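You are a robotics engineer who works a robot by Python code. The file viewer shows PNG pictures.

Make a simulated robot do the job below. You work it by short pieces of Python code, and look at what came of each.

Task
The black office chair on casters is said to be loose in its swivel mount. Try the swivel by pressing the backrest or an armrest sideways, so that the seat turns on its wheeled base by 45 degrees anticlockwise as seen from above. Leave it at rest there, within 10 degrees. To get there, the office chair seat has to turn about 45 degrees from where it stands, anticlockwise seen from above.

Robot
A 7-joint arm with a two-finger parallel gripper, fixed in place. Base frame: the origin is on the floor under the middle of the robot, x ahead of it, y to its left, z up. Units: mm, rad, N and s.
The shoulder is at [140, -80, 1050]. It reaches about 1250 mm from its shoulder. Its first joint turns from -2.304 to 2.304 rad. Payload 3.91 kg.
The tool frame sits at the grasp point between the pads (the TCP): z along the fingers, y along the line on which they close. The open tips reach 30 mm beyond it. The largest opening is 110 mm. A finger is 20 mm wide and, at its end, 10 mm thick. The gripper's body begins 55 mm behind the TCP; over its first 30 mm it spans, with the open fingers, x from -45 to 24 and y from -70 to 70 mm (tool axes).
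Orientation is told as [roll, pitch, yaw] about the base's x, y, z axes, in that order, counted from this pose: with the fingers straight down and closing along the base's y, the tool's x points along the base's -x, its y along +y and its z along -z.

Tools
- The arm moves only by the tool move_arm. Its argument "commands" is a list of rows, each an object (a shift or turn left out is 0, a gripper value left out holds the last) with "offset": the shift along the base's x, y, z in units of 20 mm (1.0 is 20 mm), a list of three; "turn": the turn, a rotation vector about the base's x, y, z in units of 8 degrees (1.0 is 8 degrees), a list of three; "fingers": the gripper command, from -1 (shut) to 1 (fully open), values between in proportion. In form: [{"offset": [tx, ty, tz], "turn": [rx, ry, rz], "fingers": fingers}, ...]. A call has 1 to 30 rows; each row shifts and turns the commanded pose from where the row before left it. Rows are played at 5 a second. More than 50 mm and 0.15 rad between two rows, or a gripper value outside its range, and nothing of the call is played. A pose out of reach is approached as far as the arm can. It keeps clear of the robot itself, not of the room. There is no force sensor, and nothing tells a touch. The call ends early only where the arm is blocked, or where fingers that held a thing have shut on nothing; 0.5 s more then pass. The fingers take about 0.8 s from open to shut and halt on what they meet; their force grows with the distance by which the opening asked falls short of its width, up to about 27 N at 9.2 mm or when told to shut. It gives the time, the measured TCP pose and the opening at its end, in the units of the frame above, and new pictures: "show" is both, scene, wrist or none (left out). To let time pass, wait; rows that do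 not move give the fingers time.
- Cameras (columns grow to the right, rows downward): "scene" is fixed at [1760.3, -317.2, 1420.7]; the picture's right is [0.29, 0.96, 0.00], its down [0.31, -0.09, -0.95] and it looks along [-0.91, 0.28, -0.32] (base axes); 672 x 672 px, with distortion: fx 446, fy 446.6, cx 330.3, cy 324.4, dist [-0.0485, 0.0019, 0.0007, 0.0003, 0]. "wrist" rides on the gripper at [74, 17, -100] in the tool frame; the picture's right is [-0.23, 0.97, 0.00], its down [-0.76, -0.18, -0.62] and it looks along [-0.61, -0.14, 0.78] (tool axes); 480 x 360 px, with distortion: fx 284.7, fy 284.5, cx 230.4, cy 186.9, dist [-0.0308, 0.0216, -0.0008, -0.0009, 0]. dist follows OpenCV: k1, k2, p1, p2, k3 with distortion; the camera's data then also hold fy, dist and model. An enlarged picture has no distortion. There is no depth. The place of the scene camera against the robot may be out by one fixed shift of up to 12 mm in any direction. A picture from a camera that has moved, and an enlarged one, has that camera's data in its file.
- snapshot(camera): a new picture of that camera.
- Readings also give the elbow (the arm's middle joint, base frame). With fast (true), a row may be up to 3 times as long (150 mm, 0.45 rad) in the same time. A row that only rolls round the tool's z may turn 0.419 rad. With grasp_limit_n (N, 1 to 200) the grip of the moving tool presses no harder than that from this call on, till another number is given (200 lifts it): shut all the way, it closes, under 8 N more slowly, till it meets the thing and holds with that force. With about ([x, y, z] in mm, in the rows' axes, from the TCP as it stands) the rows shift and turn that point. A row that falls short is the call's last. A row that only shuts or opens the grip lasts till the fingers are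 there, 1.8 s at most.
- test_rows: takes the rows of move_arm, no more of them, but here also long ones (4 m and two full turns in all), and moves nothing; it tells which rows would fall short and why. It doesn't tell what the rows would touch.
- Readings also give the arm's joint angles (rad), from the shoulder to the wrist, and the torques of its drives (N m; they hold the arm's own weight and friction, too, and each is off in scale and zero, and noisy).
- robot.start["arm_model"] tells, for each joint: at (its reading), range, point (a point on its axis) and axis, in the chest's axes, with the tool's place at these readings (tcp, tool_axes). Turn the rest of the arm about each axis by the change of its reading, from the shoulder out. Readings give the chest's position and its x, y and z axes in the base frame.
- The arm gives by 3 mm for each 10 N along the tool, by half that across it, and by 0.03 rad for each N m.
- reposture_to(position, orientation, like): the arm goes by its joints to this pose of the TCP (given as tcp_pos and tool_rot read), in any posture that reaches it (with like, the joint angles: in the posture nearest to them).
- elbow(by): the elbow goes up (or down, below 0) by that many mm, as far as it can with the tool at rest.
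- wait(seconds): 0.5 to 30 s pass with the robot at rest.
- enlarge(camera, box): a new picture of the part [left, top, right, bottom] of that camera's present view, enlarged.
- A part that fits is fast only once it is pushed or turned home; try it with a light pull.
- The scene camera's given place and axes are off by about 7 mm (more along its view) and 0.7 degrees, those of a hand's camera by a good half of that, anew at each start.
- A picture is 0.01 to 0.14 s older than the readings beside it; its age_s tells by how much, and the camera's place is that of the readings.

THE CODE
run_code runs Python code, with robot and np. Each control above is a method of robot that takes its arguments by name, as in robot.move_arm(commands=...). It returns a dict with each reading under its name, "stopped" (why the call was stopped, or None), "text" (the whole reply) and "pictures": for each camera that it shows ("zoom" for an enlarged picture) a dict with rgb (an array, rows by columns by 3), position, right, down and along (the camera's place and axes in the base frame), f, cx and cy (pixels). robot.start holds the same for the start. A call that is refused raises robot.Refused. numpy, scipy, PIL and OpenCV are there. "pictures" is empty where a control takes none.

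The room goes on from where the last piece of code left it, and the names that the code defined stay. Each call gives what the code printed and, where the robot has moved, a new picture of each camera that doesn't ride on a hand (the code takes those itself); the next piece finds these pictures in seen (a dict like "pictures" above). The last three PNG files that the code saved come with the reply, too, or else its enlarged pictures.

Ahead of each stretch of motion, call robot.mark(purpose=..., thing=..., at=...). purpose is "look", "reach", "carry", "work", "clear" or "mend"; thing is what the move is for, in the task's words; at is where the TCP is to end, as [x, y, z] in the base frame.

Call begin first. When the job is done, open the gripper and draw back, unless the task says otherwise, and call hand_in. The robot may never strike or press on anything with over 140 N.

Request:
begin()

```text
The code runs in /workdir/runs/start0.
time_s: 0.0
tcp_pos: [514.4, 51.9, 1586.6]
tool_rot: [0.0, -0.001, 0.0]
finger_gap: 110.2
joint angles: [-0.25, -0.195, 0.065, 1.438, 0.014, 1.899, 0.319]
joint torques: [0.52, -9.58, 0.35, -15.21, -0.15, 0.0, 0.08]
elbow: [79.6, -93.0, 1590.0]
chest position: [140.5, 0.4, 1049.4]
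chest axes: [[1.0, -0.0002, 0.0], [0.0002, 1.0, 0.0], [0.0, 0.0, 1.0]]
at 0 s; pictures: scene
```

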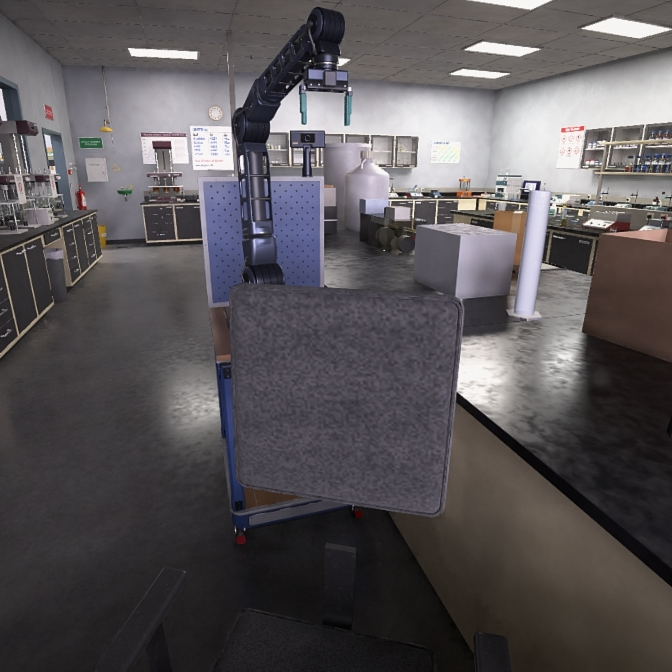

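```python
import json
from PIL import Image
s=robot.start
for k,v in s.items():
    if k not in('pictures',): print(k, v)
for k,v in s['pictures'].items():
    print(k,{a:b for a,b in v.items() if a!='rgb'})
w=robot.snapshot(camera='wrist')
print(w['text'])
W0=w['pictures']['wrist']
print({a:b for a,b in W0.items() if a!='rgb'})
Image.fromarray(W0['rgb']).resize((960,720),Image.LANCZOS).save('w0.png')
S0=s['pictures']['scene']
im=(255*(S0['rgb']/255.)**0.55).astype(np.uint8)
Image.fromarray(im).resize((1344,1344),Image.LANCZOS).save('s0.png')
```

```text
stopped None
text time_s: 0.0
tcp_pos: [514.4, 51.9, 1586.6]
tool_rot: [0.0, -0.001, 0.0]
finger_gap: 110.2
joint angles: [-0.25, -0.195, 0.065, 1.438, 0.014, 1.899, 0.319]
joint torques: [0.52, -9.58, 0.35, -15.21, -0.15, 0.0, 0.08]
elbow: [79.6, -93.0, 1590.0]
chest position: [140.5, 0.4, 1049.4]
chest axes: [[1.0, -0.0002, 0.0], [0.0002, 1.0, 0.0], [0.0, 0.0, 1.0]]
time_s 0.0
tcp_pos [514.4, 51.9, 1586.6]
tool_rot [0.0, -0.001, 0.0]
finger_gap 110.2
joint angles [-0.25, -0.195, 0.065, 1.438, 0.014, 1.899, 0.319]
joint torques [0.52, -9.58, 0.35, -15.21, -0.15, 0.0, 0.08]
elbow [79.6, -93.0, 1590.0]
chest position [140.5, 0.4, 1049.4]
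chest axes [[1.0, -0.0002, 0.0], [0.0002, 1.0, 0.0], [0.0, 0.0, 1.0]]
arm_model {'at': [-0.25028, -0.19618, 0.06528, 1.43798, 0.01361, 1.89927, 0.31905], 'range': [[-2.25147, 2.25147], [-1.46608, 2.05949], [-2.56563, 2.56563], [0.03491, 2.56563], [-2.86234, 2.86234], [-2.00713, 2.00713], [-3.00197, 3.00197]], 'point': [[0.0, -80.0, -169.8], [0.0, -80.0, 0.2], [-30.7, -87.8, 159.3], [-60.6, -92.4, 539.3], [69.1, -49.0, 633.0], [374.3, 51.7, 742.5], [374.3, 51.7, 672.5]], 'axis': [[0.0, 0.0, -1.0], [-0.2477, 0.9688, 0.0], [-0.1888, -0.0482, 0.9808], [-0.3092, 0.9509, -0.0128], [0.8989, 0.2966, 0.3226], [-0.3134, 0.9496, 0.0001], [-0.0001, 0.0001, -1.0]], 'slides': [False, False, False, False, False, False, False], 'tcp': [374.3, 51.7, 537.5], 'tool_axes': [[-1.0, 0.0003, 0.0001], [0.0003, 1.0, 0.0001], [-0.0001, 0.0001, -1.0]]}
scene {'position': array([1760.3, -317.2, 1420.7]), 'right': array([0.2935, 0.956 , 0.    ]), 'down': array([ 0.3075, -0.0944, -0.9469]), 'along': array([-0.9052,  0.2779, -0.3217]), 'f': 446.0, 'cx': 330.3, 'cy': 324.4, 'fy': 446.6, 'dist': array([-0.0485,  0.0019,  0.0007,  0.0003,  0.    ]), 'model': 'radial', 'age_s': 0.021}
wrist {'position': array([ 440.5,   67.9, 1686.7]), 'right': array([0.2287, 0.9735, 0.0012]), 'down': array([ 0.7616, -0.1797,  0.6226]), 'along': array([ 0.6063, -0.1415, -0.7826]), 'f': 284.7, 'cx': 230.4, 'cy': 186.9, 'fy': 284.5, 'dist': array([-0.0308,  0.0216, -0.0008, -0.0009,  0.    ]), 'model': 'radial', 'age_s': 0.021}
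taken
{'position': array([ 440.5,   67.9, 1686.7]), 'right': array([0.2287, 0.9735, 0.0012]), 'down': array([ 0.7616, -0.1797,  0.6226]), 'along': array([ 0.6063, -0.1415, -0.7826]), 'f': 284.7, 'cx': 230.4, 'cy': 186.9, 'fy': 284.5, 'dist': array([-0.0308,  0.0216, -0.0008, -0.0009,  0.    ]), 'model': 'radial', 'age_s': 0.021}
at 0 s; pictures: w0.png, s0.png
```

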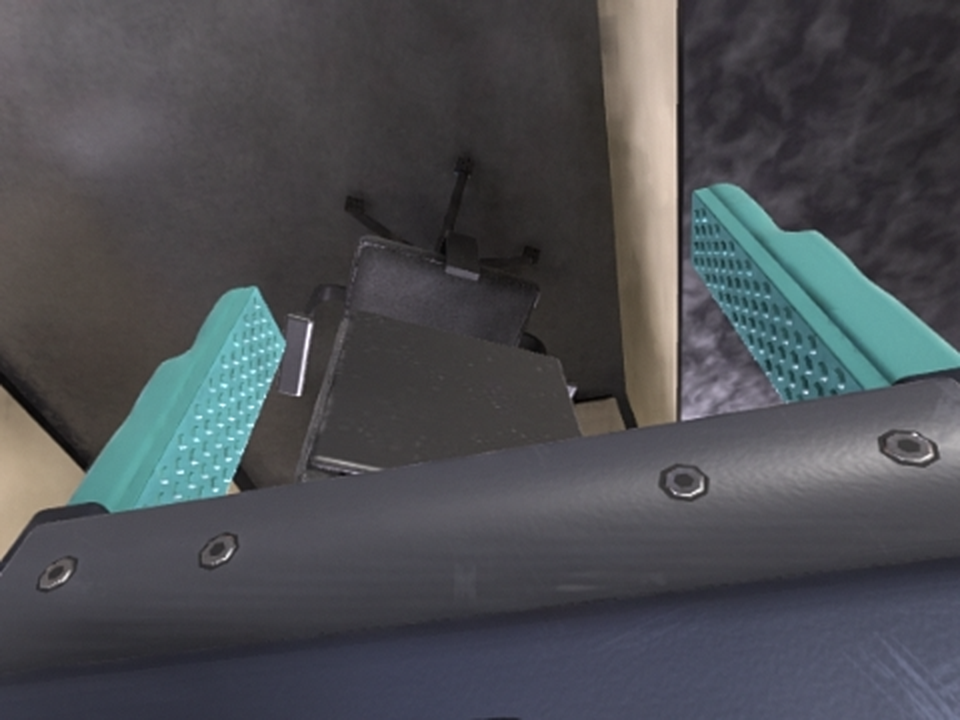

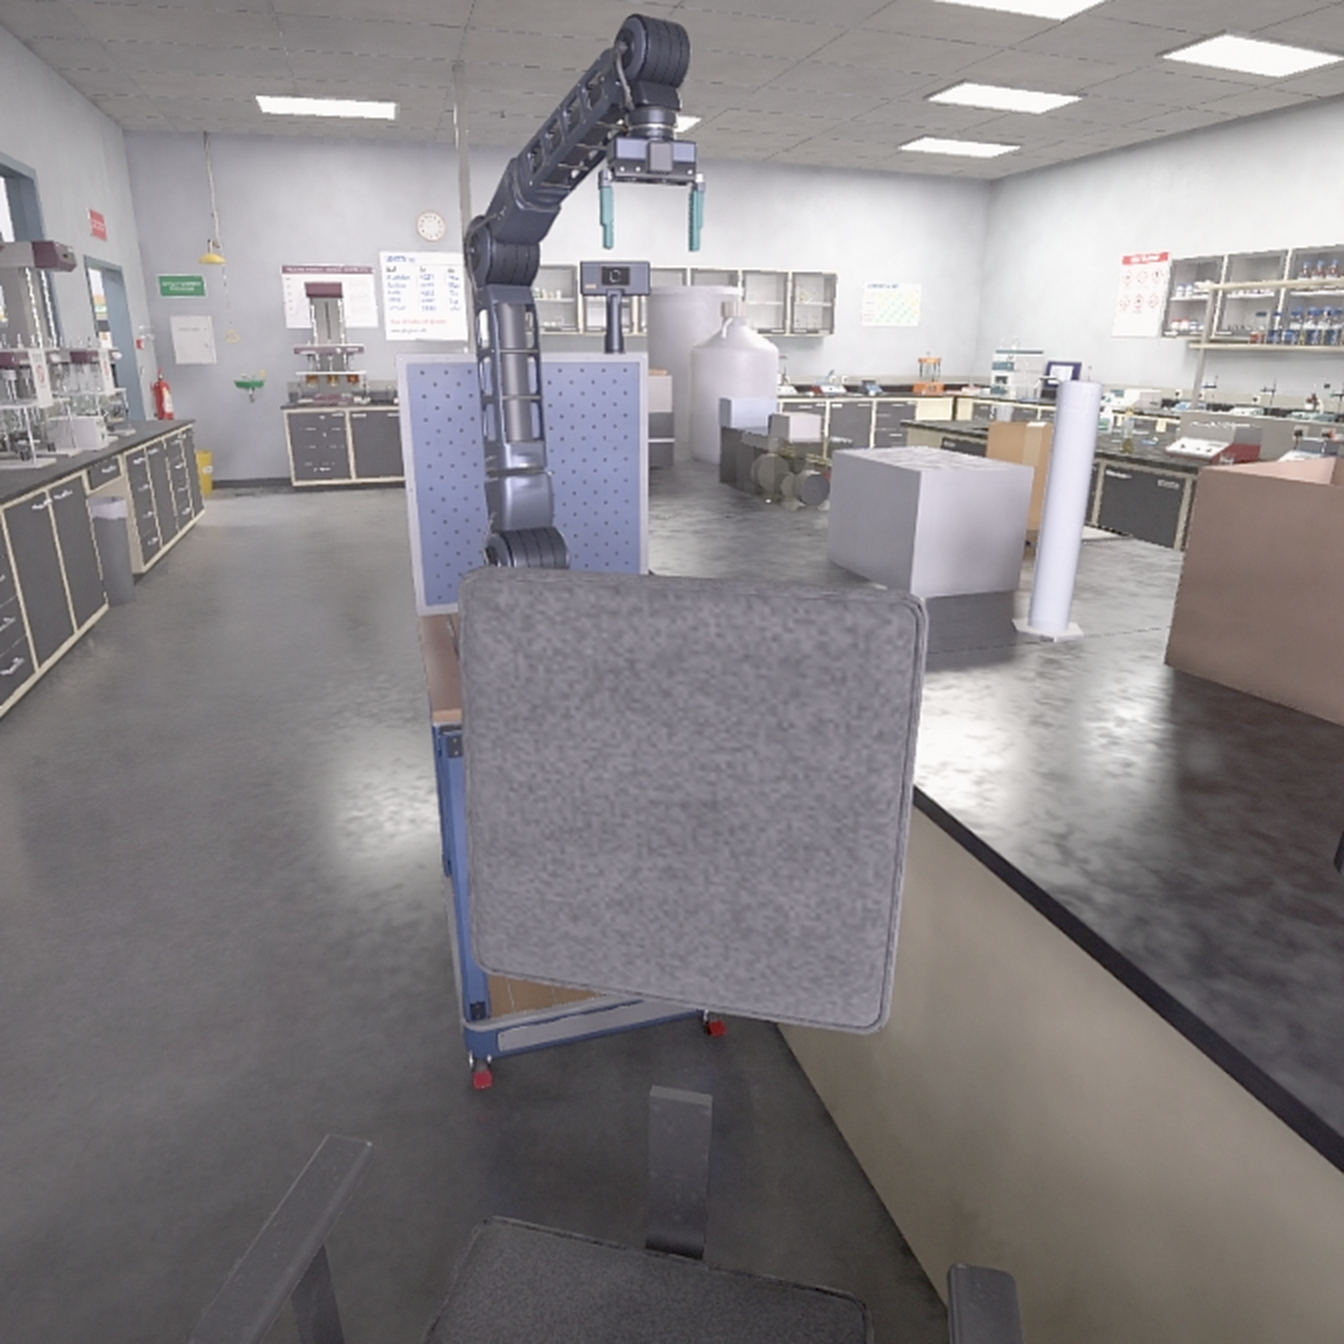

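```python
def sv(p,name,g=0.55,sc=1):
    im=(255*(p['rgb']/255.)**g).astype(np.uint8)
    I=Image.fromarray(im)
    if sc!=1: I=I.resize((int(I.width*sc),int(I.height*sc)),Image.LANCZOS)
    I.save(name)
def info(p): print({a:b for a,b in p.items() if a!='rgb'},p['rgb'].shape)
ZW0=robot.enlarge(camera='wrist',box=[125,65,315,255])['pictures']['zoom']
info(ZW0); sv(ZW0,'zw0.png',0.5,2)
ZS0=robot.enlarge(camera='scene',box=[205,260,485,540])['pictures']['zoom']
info(ZS0); sv(ZS0,'zs0.png',0.7,1.5)
ZS1=robot.enlarge(camera='scene',box=[80,500,540,672])['pictures']['zoom']
info(ZS1); sv(ZS1,'zs1.png',0.5,2)
```

```text
{'position': array([ 440.5,   67.9, 1686.7]), 'right': array([0.2287, 0.9735, 0.0012]), 'down': array([ 0.7616, -0.1797,  0.6226]), 'along': array([ 0.6063, -0.1415, -0.7826]), 'f': 533.3, 'cx': 259.3, 'cy': 229.8, 'age_s': 0.021} (358, 480, 3)
{'position': array([1760.3, -317.2, 1420.7]), 'right': array([0.2935, 0.956 , 0.    ]), 'down': array([ 0.3075, -0.0944, -0.9469]), 'along': array([-0.9052,  0.2779, -0.3217]), 'f': 1053.2, 'cx': 300.5, 'cy': 154.1, 'age_s': 0.021} (672, 672, 3)
{'position': array([1760.3, -317.2, 1420.7]), 'right': array([0.2935, 0.956 , 0.    ]), 'down': array([ 0.3075, -0.0944, -0.9469]), 'along': array([-0.9052,  0.2779, -0.3217]), 'f': 623.0, 'cx': 366.8, 'cy': 152.6, 'age_s': 0.021} (672, 672, 3)
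at 0 s; pictures: zw0.png, zs0.png, zs1.png
```

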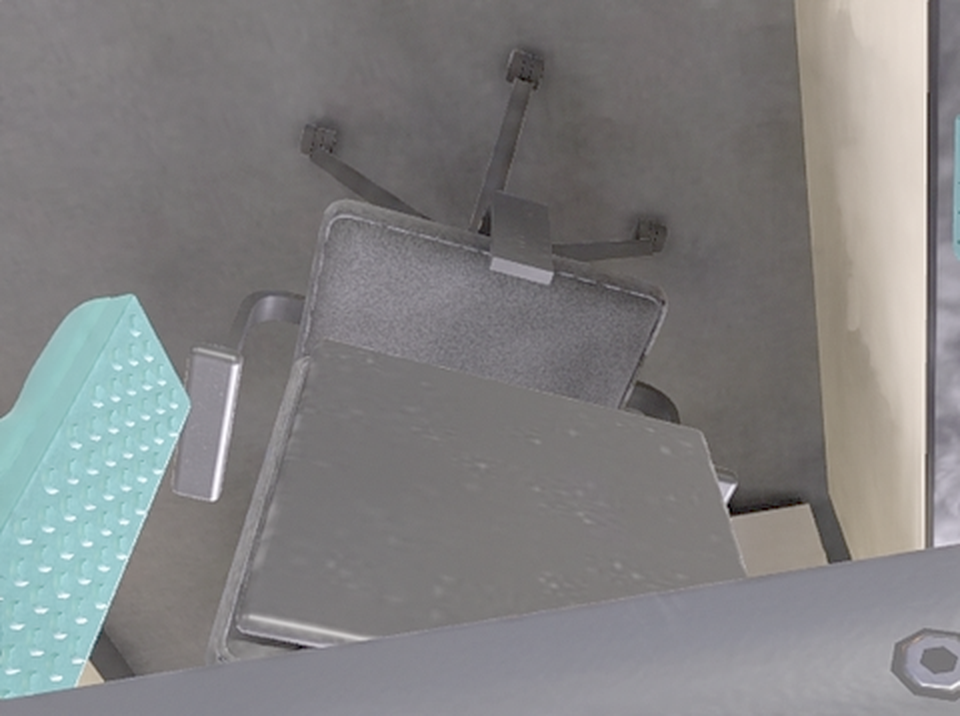

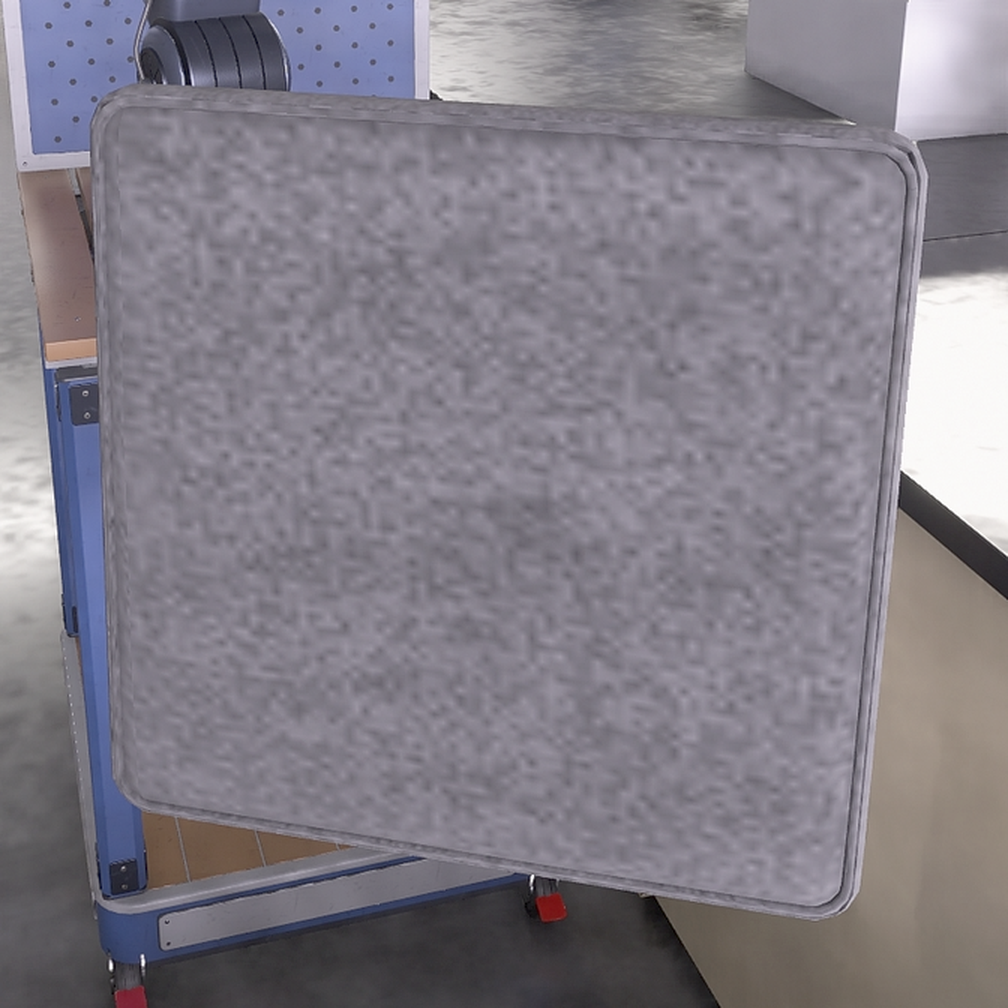

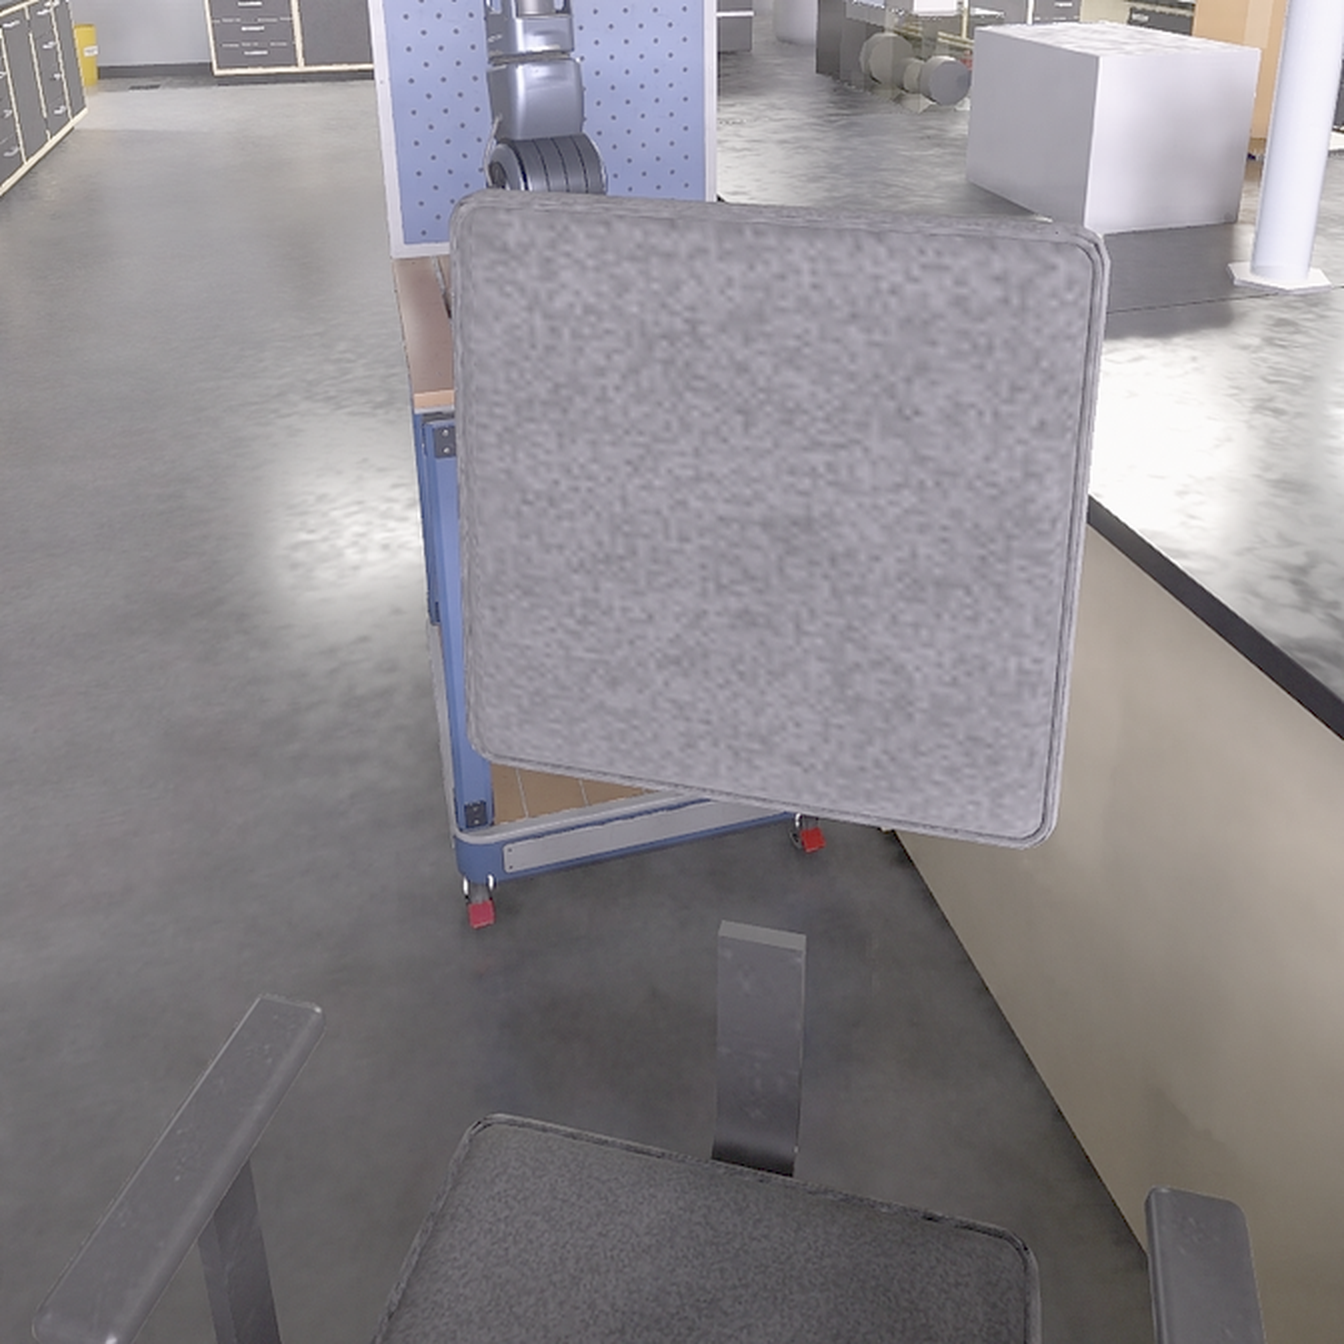

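```python
import cv2
def ray(p,u,v,sc=1):
    u=(u+0.5)/sc-0.5; v=(v+0.5)/sc-0.5
    if 'dist' in p:
        K=np.array([[p['f'],0,p['cx']],[0,p.get('fy',p['f']),p['cy']],[0,0,1]])
        x,y=cv2.undistortPoints(np.array([[[u,v]]],float),K,np.array(p['dist']))[0,0]
    else: x=(u-p['cx'])/p['f']; y=(v-p['cy'])/p['f']
    d=p['along']+x*p['right']+y*p['down']
    return np.array(p['position'],float),d/np.linalg.norm(d)
def tri(*rs):
    A=np.zeros((3,3));b=np.zeros(3)
    for o,d in rs:
        M=np.eye(3)-np.outer(d,d);A+=M;b+=M@o
    X=np.linalg.solve(A,b)
    return X,[round(float(np.linalg.norm(np.cross(X-o,d))),1) for o,d in rs]
def atz(r,z): o,d=r; return o+d*(z-o[2])/d[2]
def proj(p,X,sc=1):
    X=np.atleast_2d(X)-p['position']
    x=X@p['right']/(X@p['along']); y=X@p['down']/(X@p['along'])
    if 'dist' in p:
        k1,k2,p1,p2,k3=p['dist'];r2=x*x+y*y;k=1+k1*r2+k2*r2**2
        x,y=x*k+2*p1*x*y+p2*(r2+2*x*x),y*k+p1*(r2+2*y*y)+2*p2*x*y
    return (np.c_[x*p['f']+p['cx'],y*p.get('fy',p['f'])+p['cy']]+0.5)*sc-0.5
np.set_printoptions(precision=1,suppress=True)
C={'post_rR':((491,257),(723,921)),'post_rL':((553,271),(806,935)),'post_fR':((490,269),(719,936)),'post_fL':((550,283),(803,951)),
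'seat_R':((335,205),(487,1117)),'seat_L':((664,295),(1028,1240)),
'armR_ro':((192,347),(262,995)),'armR_ri':((240,349),(324,1008)),'armR_fo':((173,493),(35,1330)),
'back_bR':((298,362),(476,752)),'back_tR':((212,660),(457,200)),'back_bL':((704,432),(1050,842)),'armL_ro':((737,472),(1240,1203))}
for k,(a,b) in C.items(): print(k,*tri(ray(ZW0,*a,2),ray(ZS1,*b,2)))
for z in (30,60,90):
    P=np.array([atz(ray(ZW0,*a,2),z) for a in [(320,140),(526,67),(651,236)]])
    P2=np.array([atz(ray(ZW0,*a,2),z+30) for a in [(316,155),(524,86),(648,245)]])
    for Q in (P,P2):
        A=np.c_[2*Q[:,:2],np.ones(3)];c=np.linalg.solve(A,(Q[:,:2]**2).sum(1))
        print(z,Q.tolist().__repr__()[:0],Q,c[:2],np.sqrt(c[2]+c[:2]@c[:2]),np.degrees(np.arctan2(*(Q[:,:2]-c[:2]).T[::-1])))
```

```text
post_rR [984.3 -89.7 610.8] [1.1, 1.1]
post_rL [1017.4  -27.5  609.8] [0.5, 0.5]
post_fR [998.3 -95.8 610.6] [0.2, 0.2]
post_fL [1031.6  -34.6  609.5] [1.1, 1.1]
seat_R [ 957.7 -289.7  434.3] [0.7, 0.7]
seat_L [1181.3   95.3  434.3] [1.1, 1.1]
armR_ro [ 993.7 -442.   655.5] [1.3, 1.3]
armR_ri [1012.8 -396.7  647.9] [1.9, 1.9]
armR_fo [1190.4 -554.   655.3] [2.9, 2.9]
back_bR [ 956.3 -275.3  800.5] [1.4, 1.4]
back_tR [ 922.3 -254.5 1217.2] [1.2, 1.2]
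back_bL [1148.8  103.5  782.2] [0.7, 0.7]
armL_ro [1326.1  142.3  648.9] [0.4, 0.4]
30  [[1012.9 -392.2   30. ]
 [ 975.9  -45.    30. ]
 [1301.4   98.1   30. ]] [1235.2 -192.9] 298.4749393021384 [-138.1  150.3   77.2]
30  [[1024.4 -398.4   60. ]
 [ 993.4  -52.4   60. ]
 [1301.    90.1   60. ]] [1250.3 -203.8] 298.23809574504526 [-139.3  149.5   80.2]
60  [[1002.6 -383.9   60. ]
 [ 966.2  -43.    60. ]
 [1285.8   97.5   60. ]] [1220.8 -188.2] 293.07006927191725 [-138.1  150.3   77.2]
60  [[1013.6 -389.8   90. ]
 [ 983.2  -50.1   90. ]
 [1285.2   89.7   90. ]] [1235.4 -198.8] 292.7379157042551 [-139.3  149.5   80.2]
90  [[ 992.2 -375.5   90. ]
 [ 956.5  -40.9   90. ]
 [1270.2   97.    90. ]] [1206.4 -183.5] 287.66519924170046 [-138.1  150.3   77.2]
90  [[1002.8 -381.2  120. ]
 [ 973.   -47.9  120. ]
 [1269.3   89.3  120. ]] [1220.5 -193.8] 287.2377356634665 [-139.3  149.5   80.2]
at 0 s; pictures: none, as the robot has not moved
```

```python
AX=np.array([1237.,-194.5]); H0=np.radians(-30.1)
def Rz(a): return np.array([[np.cos(a),-np.sin(a),0],[np.sin(a),np.cos(a),0],[0,0,1]])
def loc(X,h=H0,ax=None): 
    ax=AX if ax is None else ax
    return (np.array(X)-np.r_[ax,0])@Rz(h)
def wor(L,h=H0,ax=None):
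    ax=AX if ax is None else ax
    return np.array(L)@Rz(h).T+np.r_[ax,0]
LM={}
for k,(a,b) in C.items():
    LM[k]=loc(tri(ray(ZW0,*a,2),ray(ZS1,*b,2))[0]); print(k,LM[k])
# bench edge: intersect two planes
def plane(p,a,b,sc):
    o,d1=ray(p,*a,sc);_,d2=ray(p,*b,sc);n=np.cross(d1,d2);n/=np.linalg.norm(n);return n,n@o
def hit(r,pl): o,d=r;n,c=pl;return o+d*(c-n@o)/(n@d)
pl=plane(ZS1,(1090,495),(1343,708),2)
print('bench',[hit(ray(ZW0,*a,2),pl) for a in [(935,5),(932,540)]])
print('bench foot',[atz(ray(ZW0,*a,2),0) for a in [(795,5),(828,490),(735,508)]],[atz(ray(ZS1,*a,2),0) for a in [(900,835),(1140,1245)]])
# backrest right edge, bottom edge
pl=plane(ZS1,(451,230),(467,735),2)
print('right edge',[loc(hit(ray(ZW0,*a,2),pl)) for a in [(294,368),(209,655),(309,362),(238,628)]])
for z in (1200,1210,1220,1230): print(z,[loc(atz(ray(ZS0,*a,1.5),z)) for a in [(130,84),(890,128),(91,120),(927,175)]])
ZW1=robot.enlarge(camera='wrist',box=[135,150,235,245])['pictures']['zoom']; sv(ZW1,'zw1.png',0.5,2)
ZS2=robot.enlarge(camera='scene',box=[385,260,497,372])['pictures']['zoom']; sv(ZS2,'zs2.png',0.7,1)
ZW2=robot.enlarge(camera='wrist',box=[165,65,280,150])['pictures']['zoom']; sv(ZW2,'zw2.png',0.45,2)
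```

```text
post_rR [-271.2  -36.1  610.8]
post_rL [-273.7   34.4  609.8]
post_fR [-256.   -34.3  610.6]
post_fL [-257.9   35.4  609.5]
seat_R [-193.9 -222.4  434.3]
seat_L [-193.6  222.8  434.3]
armR_ro [ -86.4 -336.2  655.5]
armR_ri [ -92.6 -287.3  647.9]
armR_fo [ 140.  -334.3  655.3]
back_bR [-202.3 -210.7  800.5]
back_tR [-242.2 -209.7 1217.2]
back_bL [-225.7  213.6  782.2]
armL_ro [-91.9 336.1 648.9]
bench [array([726.3, 310.7, 878.5]), array([1283.8,  316.8,  861.8])]
bench foot [array([988.5, 368.9,   0. ]), array([1970.8,  366.5,    0. ]), array([1976.1,  174.1,    0. ])] [array([316.9, 399.3,   0. ]), array([967.6, 393.7,   0. ])]
right edge [array([-199.4, -214.3,  808.9]), array([-233. , -212.1, 1205.2]), array([-171. , -203.2,  751.8]), array([-201.9, -199.8, 1150.2])]
1200 [array([-342.5, -239.3, 1200. ]), array([-340.3,  200.9, 1200. ]), array([-259. , -225.2, 1200. ]), array([-253.6,  215.6, 1200. ])]
1210 [array([-303.7, -221.4, 1210. ]), array([-301.6,  198.8, 1210. ]), array([-224. , -207.9, 1210. ]), array([-218.8,  212.9, 1210. ])]
1220 [array([-264.9, -203.5, 1220. ]), array([-262.9,  196.8, 1220. ]), array([-188.9, -190.6, 1220. ]), array([-184. ,  210.3, 1220. ])]
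1230 [array([-226.1, -185.5, 1230. ]), array([-224.1,  194.8, 1230. ]), array([-153.9, -173.4, 1230. ]), array([-149.2,  207.6, 1230. ])]
at 0 s; pictures: zw1.png, zs2.png, zw2.png
```

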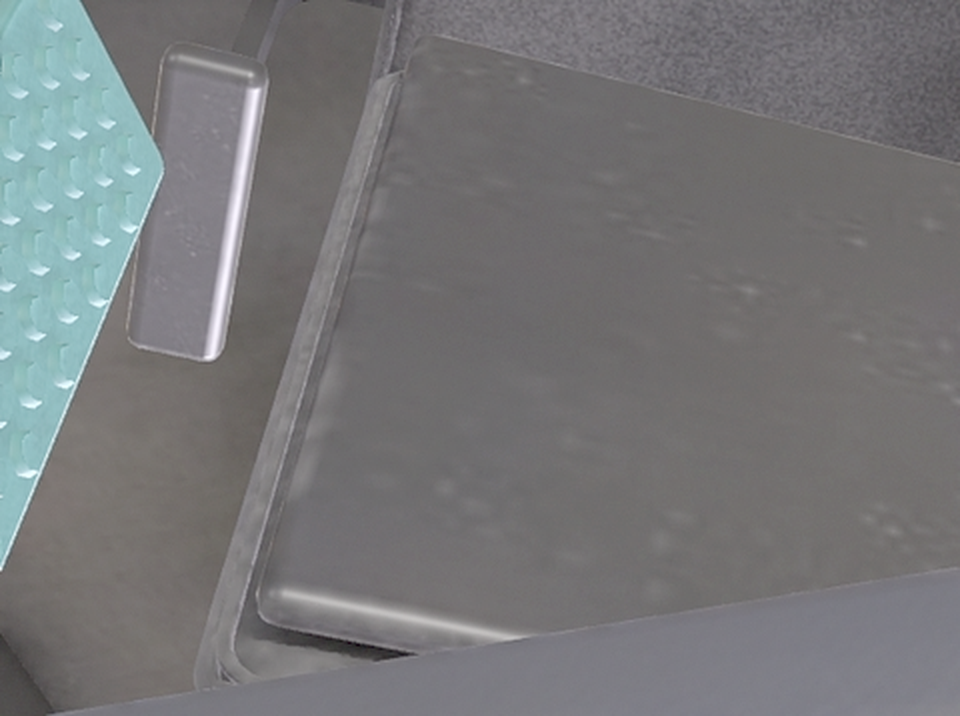

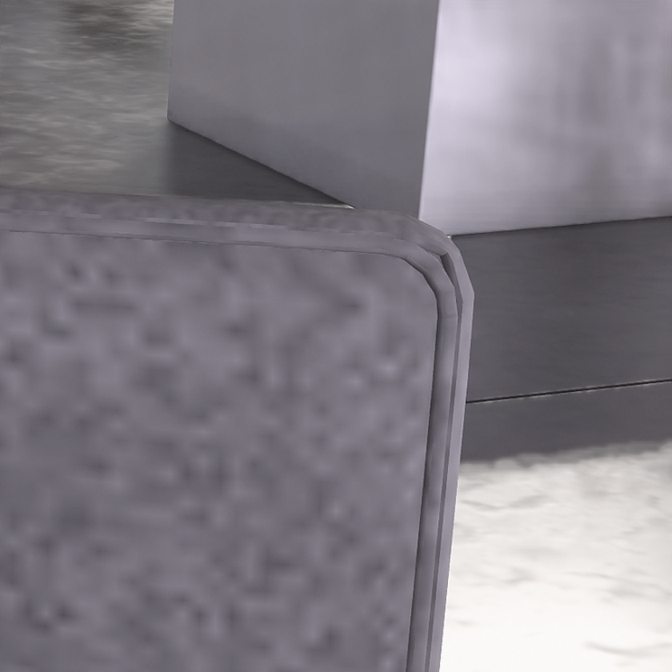

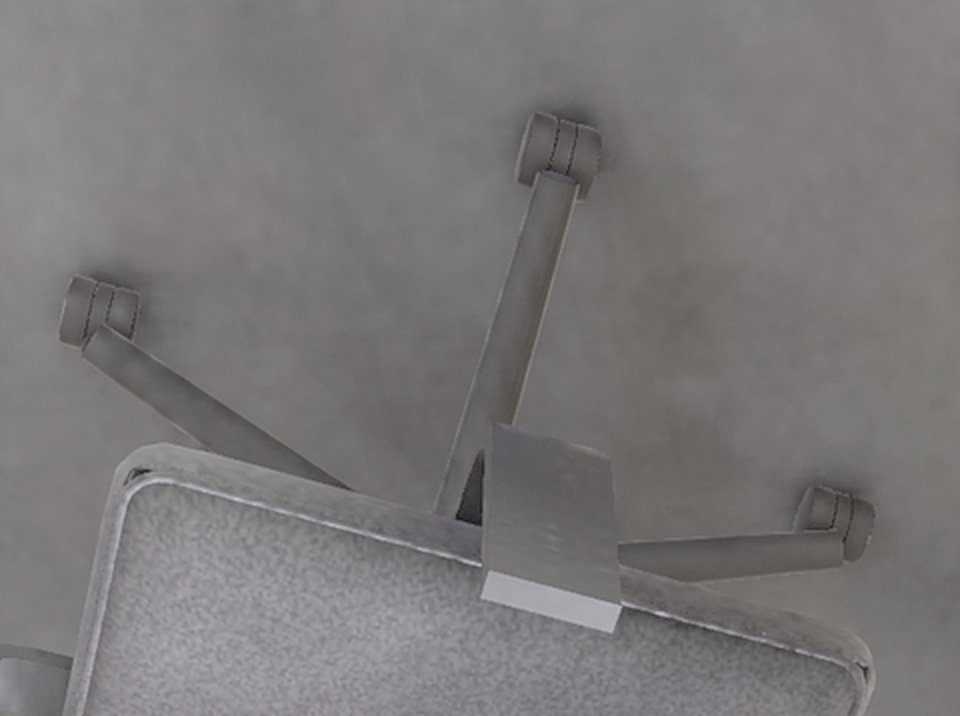

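```python
from scipy.spatial.transform import Rotation as Ro, Slerp
R0=np.diag([-1.,1,-1])
def pose(r): return np.array(r['tcp_pos'],float),Ro.from_euler('xyz',r['tool_rot']).as_matrix()@R0
def rows(P,Rs,F=None):
    out=[]
    for i in range(1,len(P)):
        d={'offset':((P[i]-P[i-1])/20).tolist(),'turn':(np.degrees(Ro.from_matrix(Rs[i]@Rs[i-1].T).as_rotvec())/8).tolist()}
        if F is not None: d['fingers']=float(F[i])
        out.append(d)
    return out
tl=np.radians(32)
zt=np.array([np.sin(tl),0,-np.cos(tl)]);xt=np.array([0,1.,0]);RL=np.c_[xt,np.cross(zt,xt),zt]
Rg=Rz(H0)@RL
p0,Rs0=pose(robot.start)
p1=wor([-275,280,1300]); pc=wor([-400,215,1480])
n=24;t=np.linspace(0,1,n+1);e=t*t*(3-2*t);e=0.75*e+0.25*t
tt=np.linspace(0,1,400);B=np.array([(1-u)**2*p0+2*u*(1-u)*pc+u*u*p1 for u in tt]);L=np.r_[0,np.cumsum(np.linalg.norm(np.diff(B,axis=0),axis=1))]
P=np.array([[np.interp(u*L[-1],L,B[:,k]) for k in range(3)] for u in e])
Rs=Slerp([0,1],Ro.from_matrix([Rs0,Rg]))(e).as_matrix()
app=rows(P,Rs,np.clip(1-2*t*1.6,-1,1))
print(p1,max(np.linalg.norm(r['offset'])*20 for r in app),max(np.radians(np.linalg.norm(r['turn'])*8) for r in app))
print(robot.test_rows(commands=app)['text'])
PP=[p0,P[12],p1,wor([-236,250,1197])]+[wor([-236,223,1197],H0+np.radians(a)) for a in (0,10,20,30,40,50)]
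RR=[Rs0,Rs[12],Rg,Rg]+[Rz(np.radians(a))@Rg for a in (0,10,20,30,40,50)]
print(np.array(PP))
print(robot.test_rows(commands=rows(PP,RR)))
```

```text
[1139.5  185.7 1300. ] 40.8396502626158 0.12238508804699233
would fall short: row 23 (row 23: the arm is stretched; short by 8.0 mm and 0.017 rad; no clear posture reaches the last pose from here; it does with the tool turned by [0.087, -0.471, 0.192] rad about the base axes)
[[ 514.4   51.9 1586.6]
 [ 846.2  140.4 1489.9]
 [1139.5  185.7 1300. ]
 [1158.2  140.1 1197. ]
 [1144.7  116.8 1197. ]
 [1092.    96.  1197. ]
 [1043.8   66.4 1197. ]
 [1001.4   28.9 1197. ]
 [ 966.2  -15.4 1197. ]
 [ 939.2  -65.1 1197. ]]
{'stopped': None, 'text': 'would fall short: row 2 (row 2: the arm is stretched; short by 12.0 mm and 0.035 rad; another posture of the arm reaches the last pose)', 'would fall short': 'row 2 (row 2: the arm is stretched; short by 12.0 mm and 0.035 rad; another posture of the arm reaches the last pose)', 'pictures': {}}
at 0 s; pictures: scene
```

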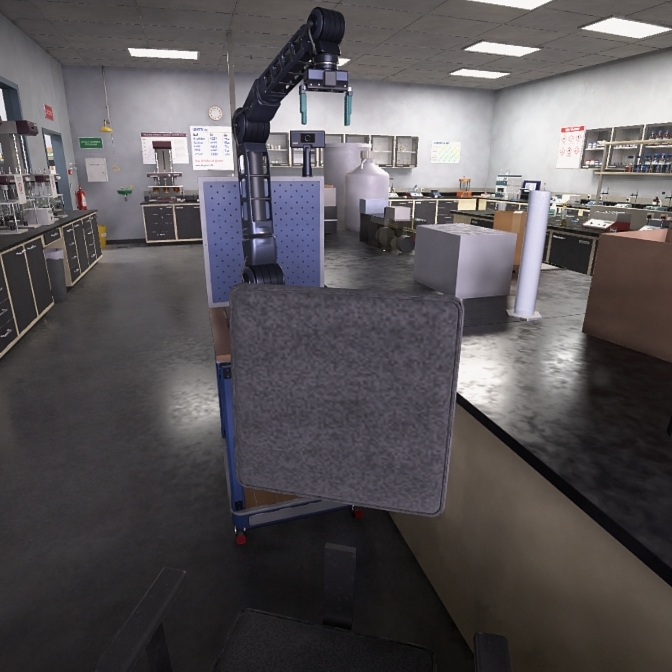

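```python
tl=np.radians(40)
zt=np.array([np.sin(tl),0,-np.cos(tl)]);xt=np.array([0,1.,0]);RL=np.c_[xt,np.cross(zt,xt),zt]
Rg=Rz(H0)@RL
p1=wor([-325,262,1275]); pc=wor([-490,235,1440])
def bez(p0,pc,p1,e):
    tt=np.linspace(0,1,400);B=np.array([(1-u)**2*p0+2*u*(1-u)*pc+u*u*p1 for u in tt]);L=np.r_[0,np.cumsum(np.linalg.norm(np.diff(B,axis=0),axis=1))]
    return np.array([[np.interp(u*L[-1],L,B[:,k]) for k in range(3)] for u in e])
P=bez(p0,pc,p1,e)
Rs=Slerp([0,1],Ro.from_matrix([Rs0,Rg]))(e).as_matrix()
app=rows(P,Rs,np.clip(1-2*t*1.6,-1,1))
print(P[::3],max(np.linalg.norm(r['offset'])*20 for r in app),max(np.radians(np.linalg.norm(r['turn'])*8) for r in app))
print(robot.test_rows(commands=app)['text'])
PP=[p0,P[8],P[12],P[16],p1,wor([-235,255,1197])]+[wor([-236,223,1197],H0+np.radians(a)) for a in (0,10,20,30,40,50)]
RR=[Rs0,Rs[8],Rs[12],Rs[16],Rg,Rg]+[Rz(np.radians(a))@Rg for a in (0,10,20,30,40,50)]
print([round(np.linalg.norm(p-205*R[:,2]-[140,-80,1050])) for p,R in zip(PP,RR)])
print(robot.test_rows(commands=rows(PP,RR))['text'])
```

```text
[[ 514.4   51.9 1586.6]
 [ 551.7   69.8 1573.2]
 [ 620.2  101.  1547.4]
 [ 709.7  138.1 1510.7]
 [ 809.7  173.2 1464.6]
 [ 908.9  198.6 1411. ]
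 [ 995.2  208.5 1354.6]
 [1056.8  203.8 1304.7]
 [1087.2  195.2 1275. ]] 39.146796326248776 0.12378055095503376
every row is in reach
[841, 857, 880, 919, 978, 1000, 977, 910, 849, 798, 761, 741]
every row is in reach
at 0 s; pictures: scene
```

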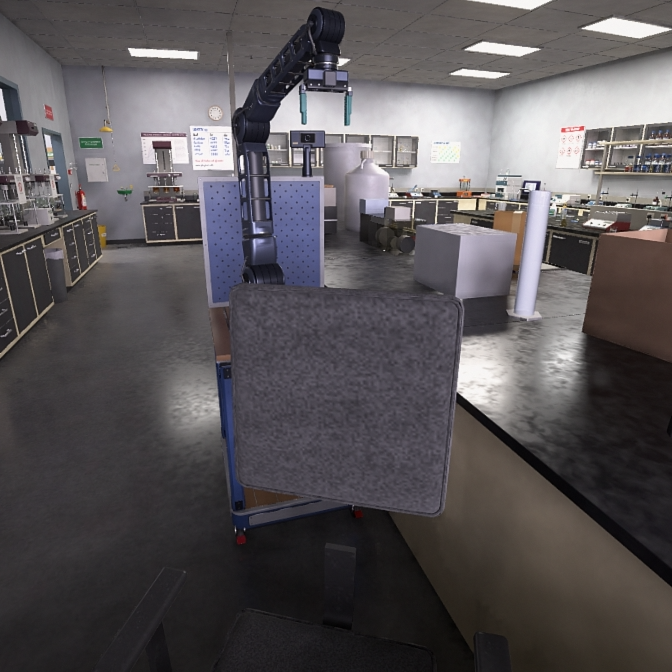

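```python
robot.mark(purpose='reach',thing='backrest of the office chair',at=wor([-236,228,1197]).round().tolist())
r1=robot.move_arm(commands=app,show='both')
print(r1['text'])
W1=r1['pictures']['wrist'];info(W1);sv(W1,'w1.png',0.55,2)
```

```text
time_s: 5.4
tcp_pos: [1088.1, 194.2, 1275.1]
tool_rot: [0.693, -0.002, -2.093]
finger_gap: 0.0
joint angles: [-0.475, 0.752, -0.195, 0.881, -0.438, 1.089, 2.574]
joint torques: [0.05, -56.06, -2.24, -17.44, -0.93, -0.39, 0.15]
elbow: [501.4, 92.6, 1413.2]
joints allow a turn about the tool's z of: [0.524, -5.76]
chest position: [140.6, 0.5, 1049.4]
chest axes: [[1.0, -0.0002, -0.0001], [0.0002, 1.0, 0.0], [0.0001, 0.0, 1.0]]
{'position': array([1080.2,  282.2, 1362.4]), 'right': array([ 0.5, -0.6,  0.6]), 'down': array([-0.8, -0.4,  0.4]), 'along': array([ 0. , -0.7, -0.7]), 'f': 284.7, 'cx': 230.4, 'cy': 186.9, 'fy': 284.5, 'dist': array([-0.,  0., -0., -0.,  0.]), 'model': 'radial', 'age_s': 0.037} (360, 480, 3)
at 5 s; pictures: scene, w1.png
```

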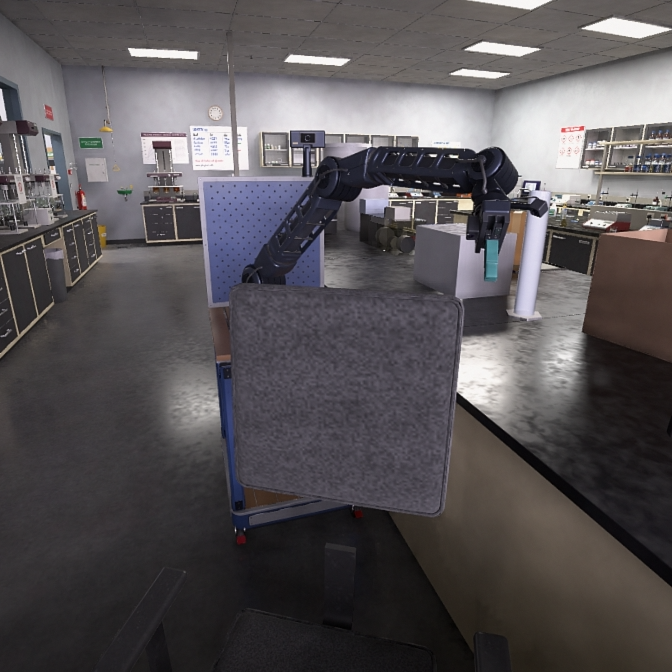

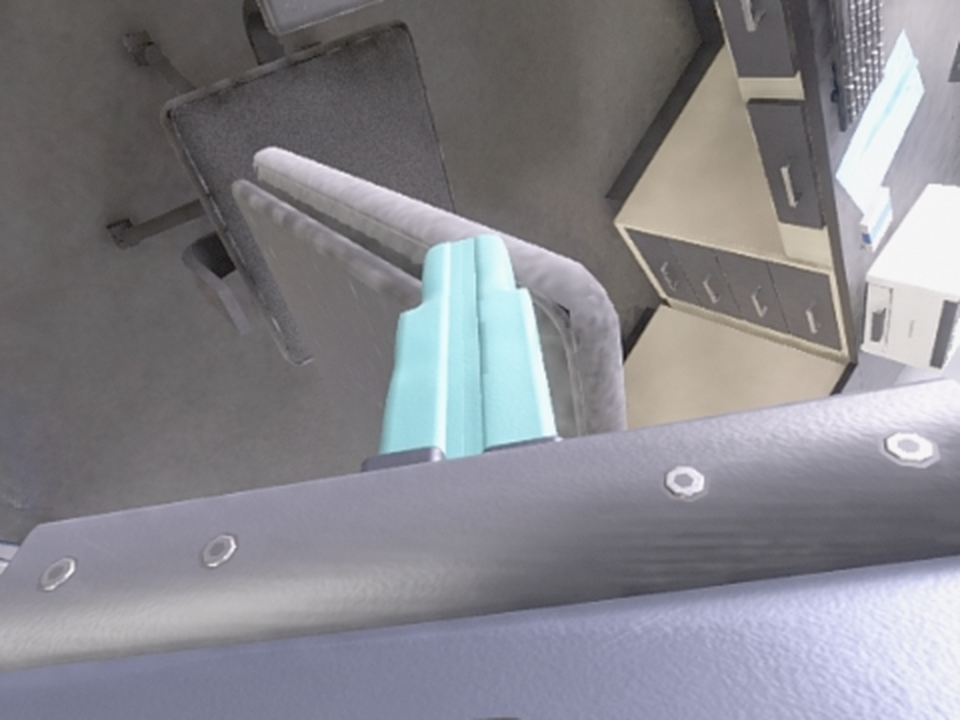

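```python
Z1=robot.enlarge(camera='wrist',box=[100,60,330,230])['pictures']['zoom']; sv(Z1,'z1.png',0.7,2)
Z1b=robot.enlarge(camera='wrist',box=[40,0,250,190])['pictures']['zoom']; sv(Z1b,'z1b.png',0.5,2)
ZS3=robot.enlarge(camera='scene',box=[420,220,532,332])['pictures']['zoom']; sv(ZS3,'zs3.png',0.7,1)
ny=Rz(H0)[:,1]
def ply(y): return ny, ny@wor([0,y,0])
for a in [(270,147),(254,160),(585,268),(540,290),(603,290),(575,310),(238,182),(233,190),(420,285),(405,305)]:
    print(a,[loc(hit(ray(W1,*a,2),ply(y))) for y in (213,203)])
p,R=pose(r1)
print(proj(ZS3,[p+30*R[:,2]+10*a*R[:,0]+10*b*R[:,1] for a in(-1,1) for b in (-1,1)]))
print(proj(W1,[p+30*R[:,2]+10*a*R[:,0]+10*b*R[:,1] for a in(-1,1) for b in (-1,1)],2))
for k,v in LM.items(): print(k,proj(W1,wor(v),2))
```

```text
(270, 147) [array([-185.9,  213. ,  801.4]), array([-170.3,  203. ,  754.9])]
(254, 160) [array([-211.8,  213. ,  823.1]), array([-198.3,  203. ,  778.4])]
(585, 268) [array([-220.8,  213. , 1215.7]), array([-208.1,  203. , 1203.6])]
(540, 290) [array([-242.7,  213. , 1210.9]), array([-231.8,  203. , 1198.4])]
(603, 290) [array([-230.4,  213. , 1232.9]), array([-218.4,  203. , 1222.2])]
(575, 310) [array([-246.3,  213. , 1232.7]), array([-235.7,  203. , 1222. ])]
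(238, 182) [array([-245.9,  213. ,  869.9]), array([-235.2,  203. ,  829.1])]
(233, 190) [array([-256.4,  213. ,  885.8]), array([-246.6,  203. ,  846.4])]
(420, 285) [array([-266.9,  213. , 1159.1]), array([-257.9,  203. , 1142.3])]
(405, 305) [array([-280.9,  213. , 1166.9]), array([-273.1,  203. , 1150.7])]
[[388.3 340.6]
 [398.4 309.5]
 [457.4 343.9]
 [469.2 312.8]]
[[434.2 324.4]
 [506.5 310.1]
 [413.7 259.6]
 [491.8 242.9]]
post_rR [[239.1 338.4]]
post_rL [[212.4 296.1]]
post_fR [[248.3 331.8]]
post_fL [[223.  289.6]]
seat_R [[289.6 366.9]]
seat_L [[159.  118.6]]
armR_ro [[419.9 428.9]]
armR_ri [[407.  409.2]]
armR_fo [[511.1 361.1]]
back_bR [[390.3 458.3]]
back_tR [[614.2 712.4]]
back_bL [[224.6 160.6]]
armL_ro [[243.  -14.2]]
at 5 s; pictures: z1.png, z1b.png, zs3.png
```

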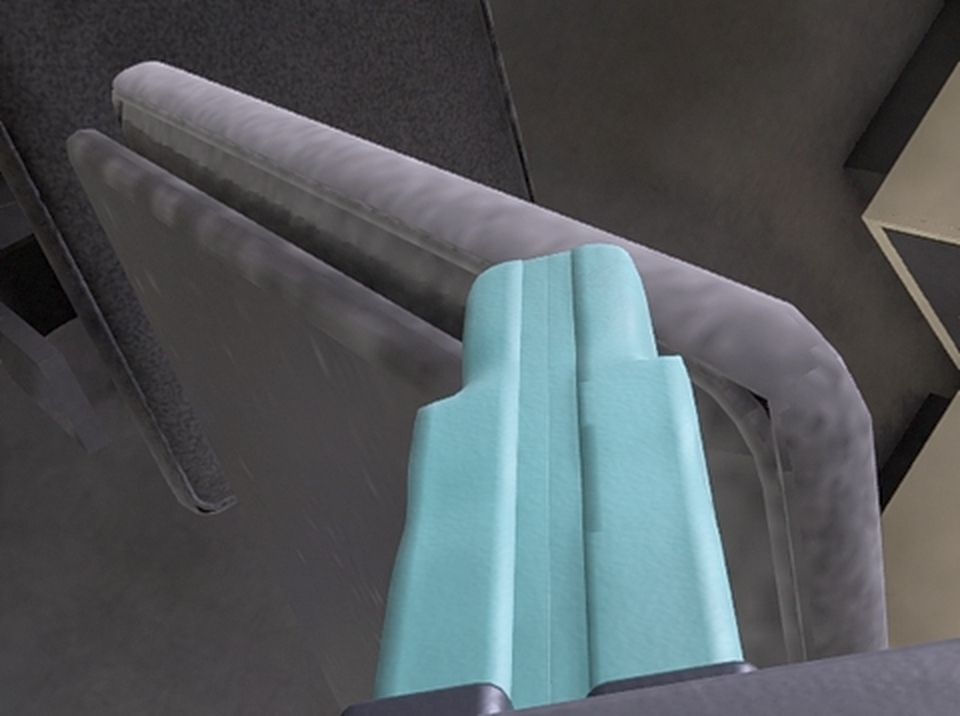

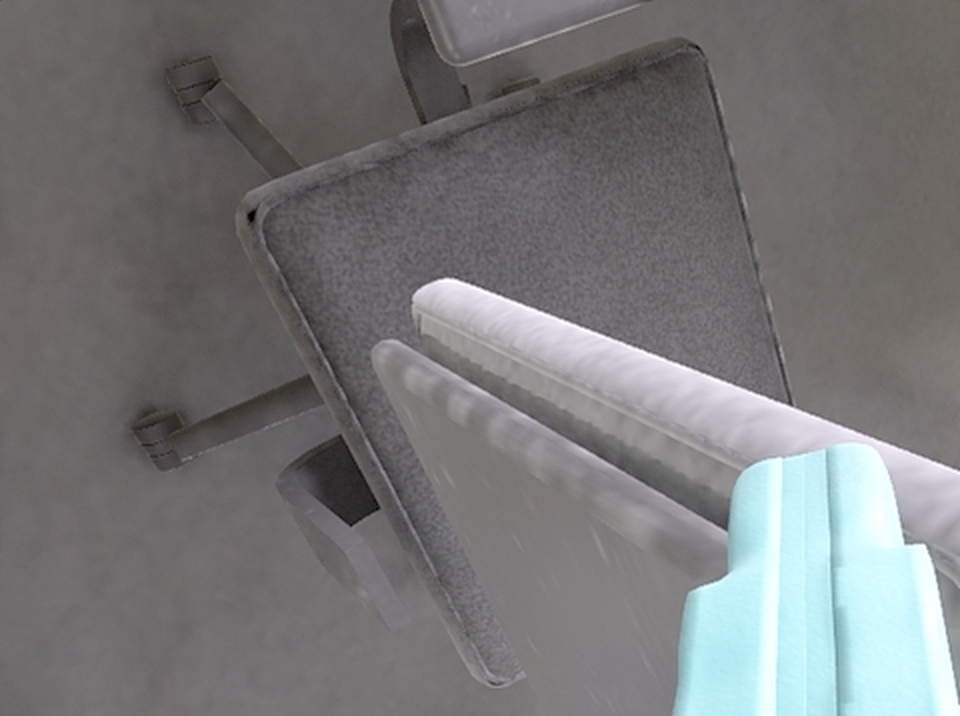

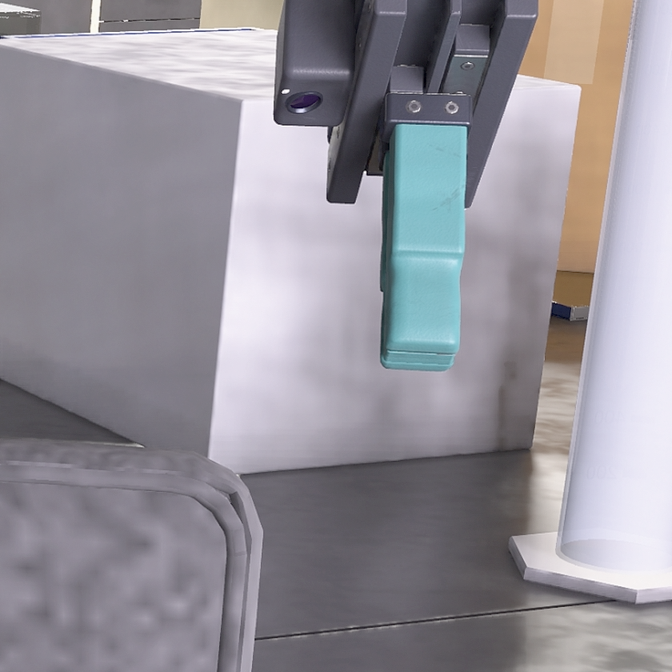

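```python
a,ea=tri(ray(ZW2,557,183,2),ray(Z1b,174,450,2)); b,eb=tri(ray(ZW2,838,549,2),ray(Z1b,211,90,2))
print(a,ea,b,eb)
def circ(Q):
    A=np.c_[2*Q[:,:2],np.ones(3)];c=np.linalg.solve(A,(Q[:,:2]**2).sum(1))
    return c[:2],np.sqrt(c[2]+c[:2]@c[:2]),np.degrees(np.arctan2(*(Q[:,:2]-c[:2]).T[::-1]))
for z in (70,80,90,(a[2]+b[2])/2):
    Q=np.array([atz(ray(ZW2,*u,2),z) for u in [(94,340),(557,183),(838,549)]]);c=circ(Q);print(z,c,loc(np.r_[c[0],0]))
for nm,u in {'seat RL':(250,213),'seat FL':(697,47),'seat RR':(492,682),'armL in rear':(452,65),'armL in front':(650,3)}.items():
    print(nm,loc(atz(ray(Z1b,*u,2),440 if 'seat' in nm else 655)))
X,er=tri(ray(ZW2,866,668,2),ray(Z1b,250,213,2));print('seatL',X,loc(X),er)
X2,er=tri(ray(ZW2,135,473,2),ray(Z1b,492,680,2));print('seatR',X2,loc(X2),er, np.degrees(np.arctan2(*(X-X2)[1::-1]))-90)
print('corner',[ (loc(x),e_) for x,e_ in [tri(ray(Z1,790,302,2),ray(ZS3,258+10,535-30))]])
```

```text
[989.6 -50.8  54. ] [0.2, 0.2] [1317.6   93.8   39.8] [1.2, 1.2]
70 (array([1243.6, -199.4]), np.float64(299.2920135466136), array([-139.1,  150. ,   79. ])) [ 8.1 -1.   0. ]
80 (array([1238.6, -197.8]), np.float64(297.44076091132797), array([-139.1,  150. ,   79. ])) [ 3. -2.  0.]
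90 (array([1233.6, -196.1]), np.float64(295.58950827604366), array([-139.1,  150. ,   79. ])) [-2.1 -3.1  0. ]
46.93719560071055 (array([1255. , -203.2]), np.float64(303.5615212887407), array([-139.1,  150. ,   79. ])) [20.   1.5  0. ]
seat RL [-180.   225.9  440. ]
seat FL [235.6 226.3 440. ]
seat RR [-180.7 -216.9  440. ]
armL in rear [-79.2 286.1 655. ]
armL in front [ 66.2 283.5 655. ]
seatL [1195.1   90.7  427.4] [-179.3  225.7  427.4] [2.4, 2.4]
seatR [ 971.6 -298.5  425.5] [-177.4 -223.1  425.5] [0.7, 0.7] -29.85623215669196
corner [(array([-223.1,  215.4, 1215.6]), [1.2, 1.2])]
at 5 s; pictures: none, as the robot has not moved
```

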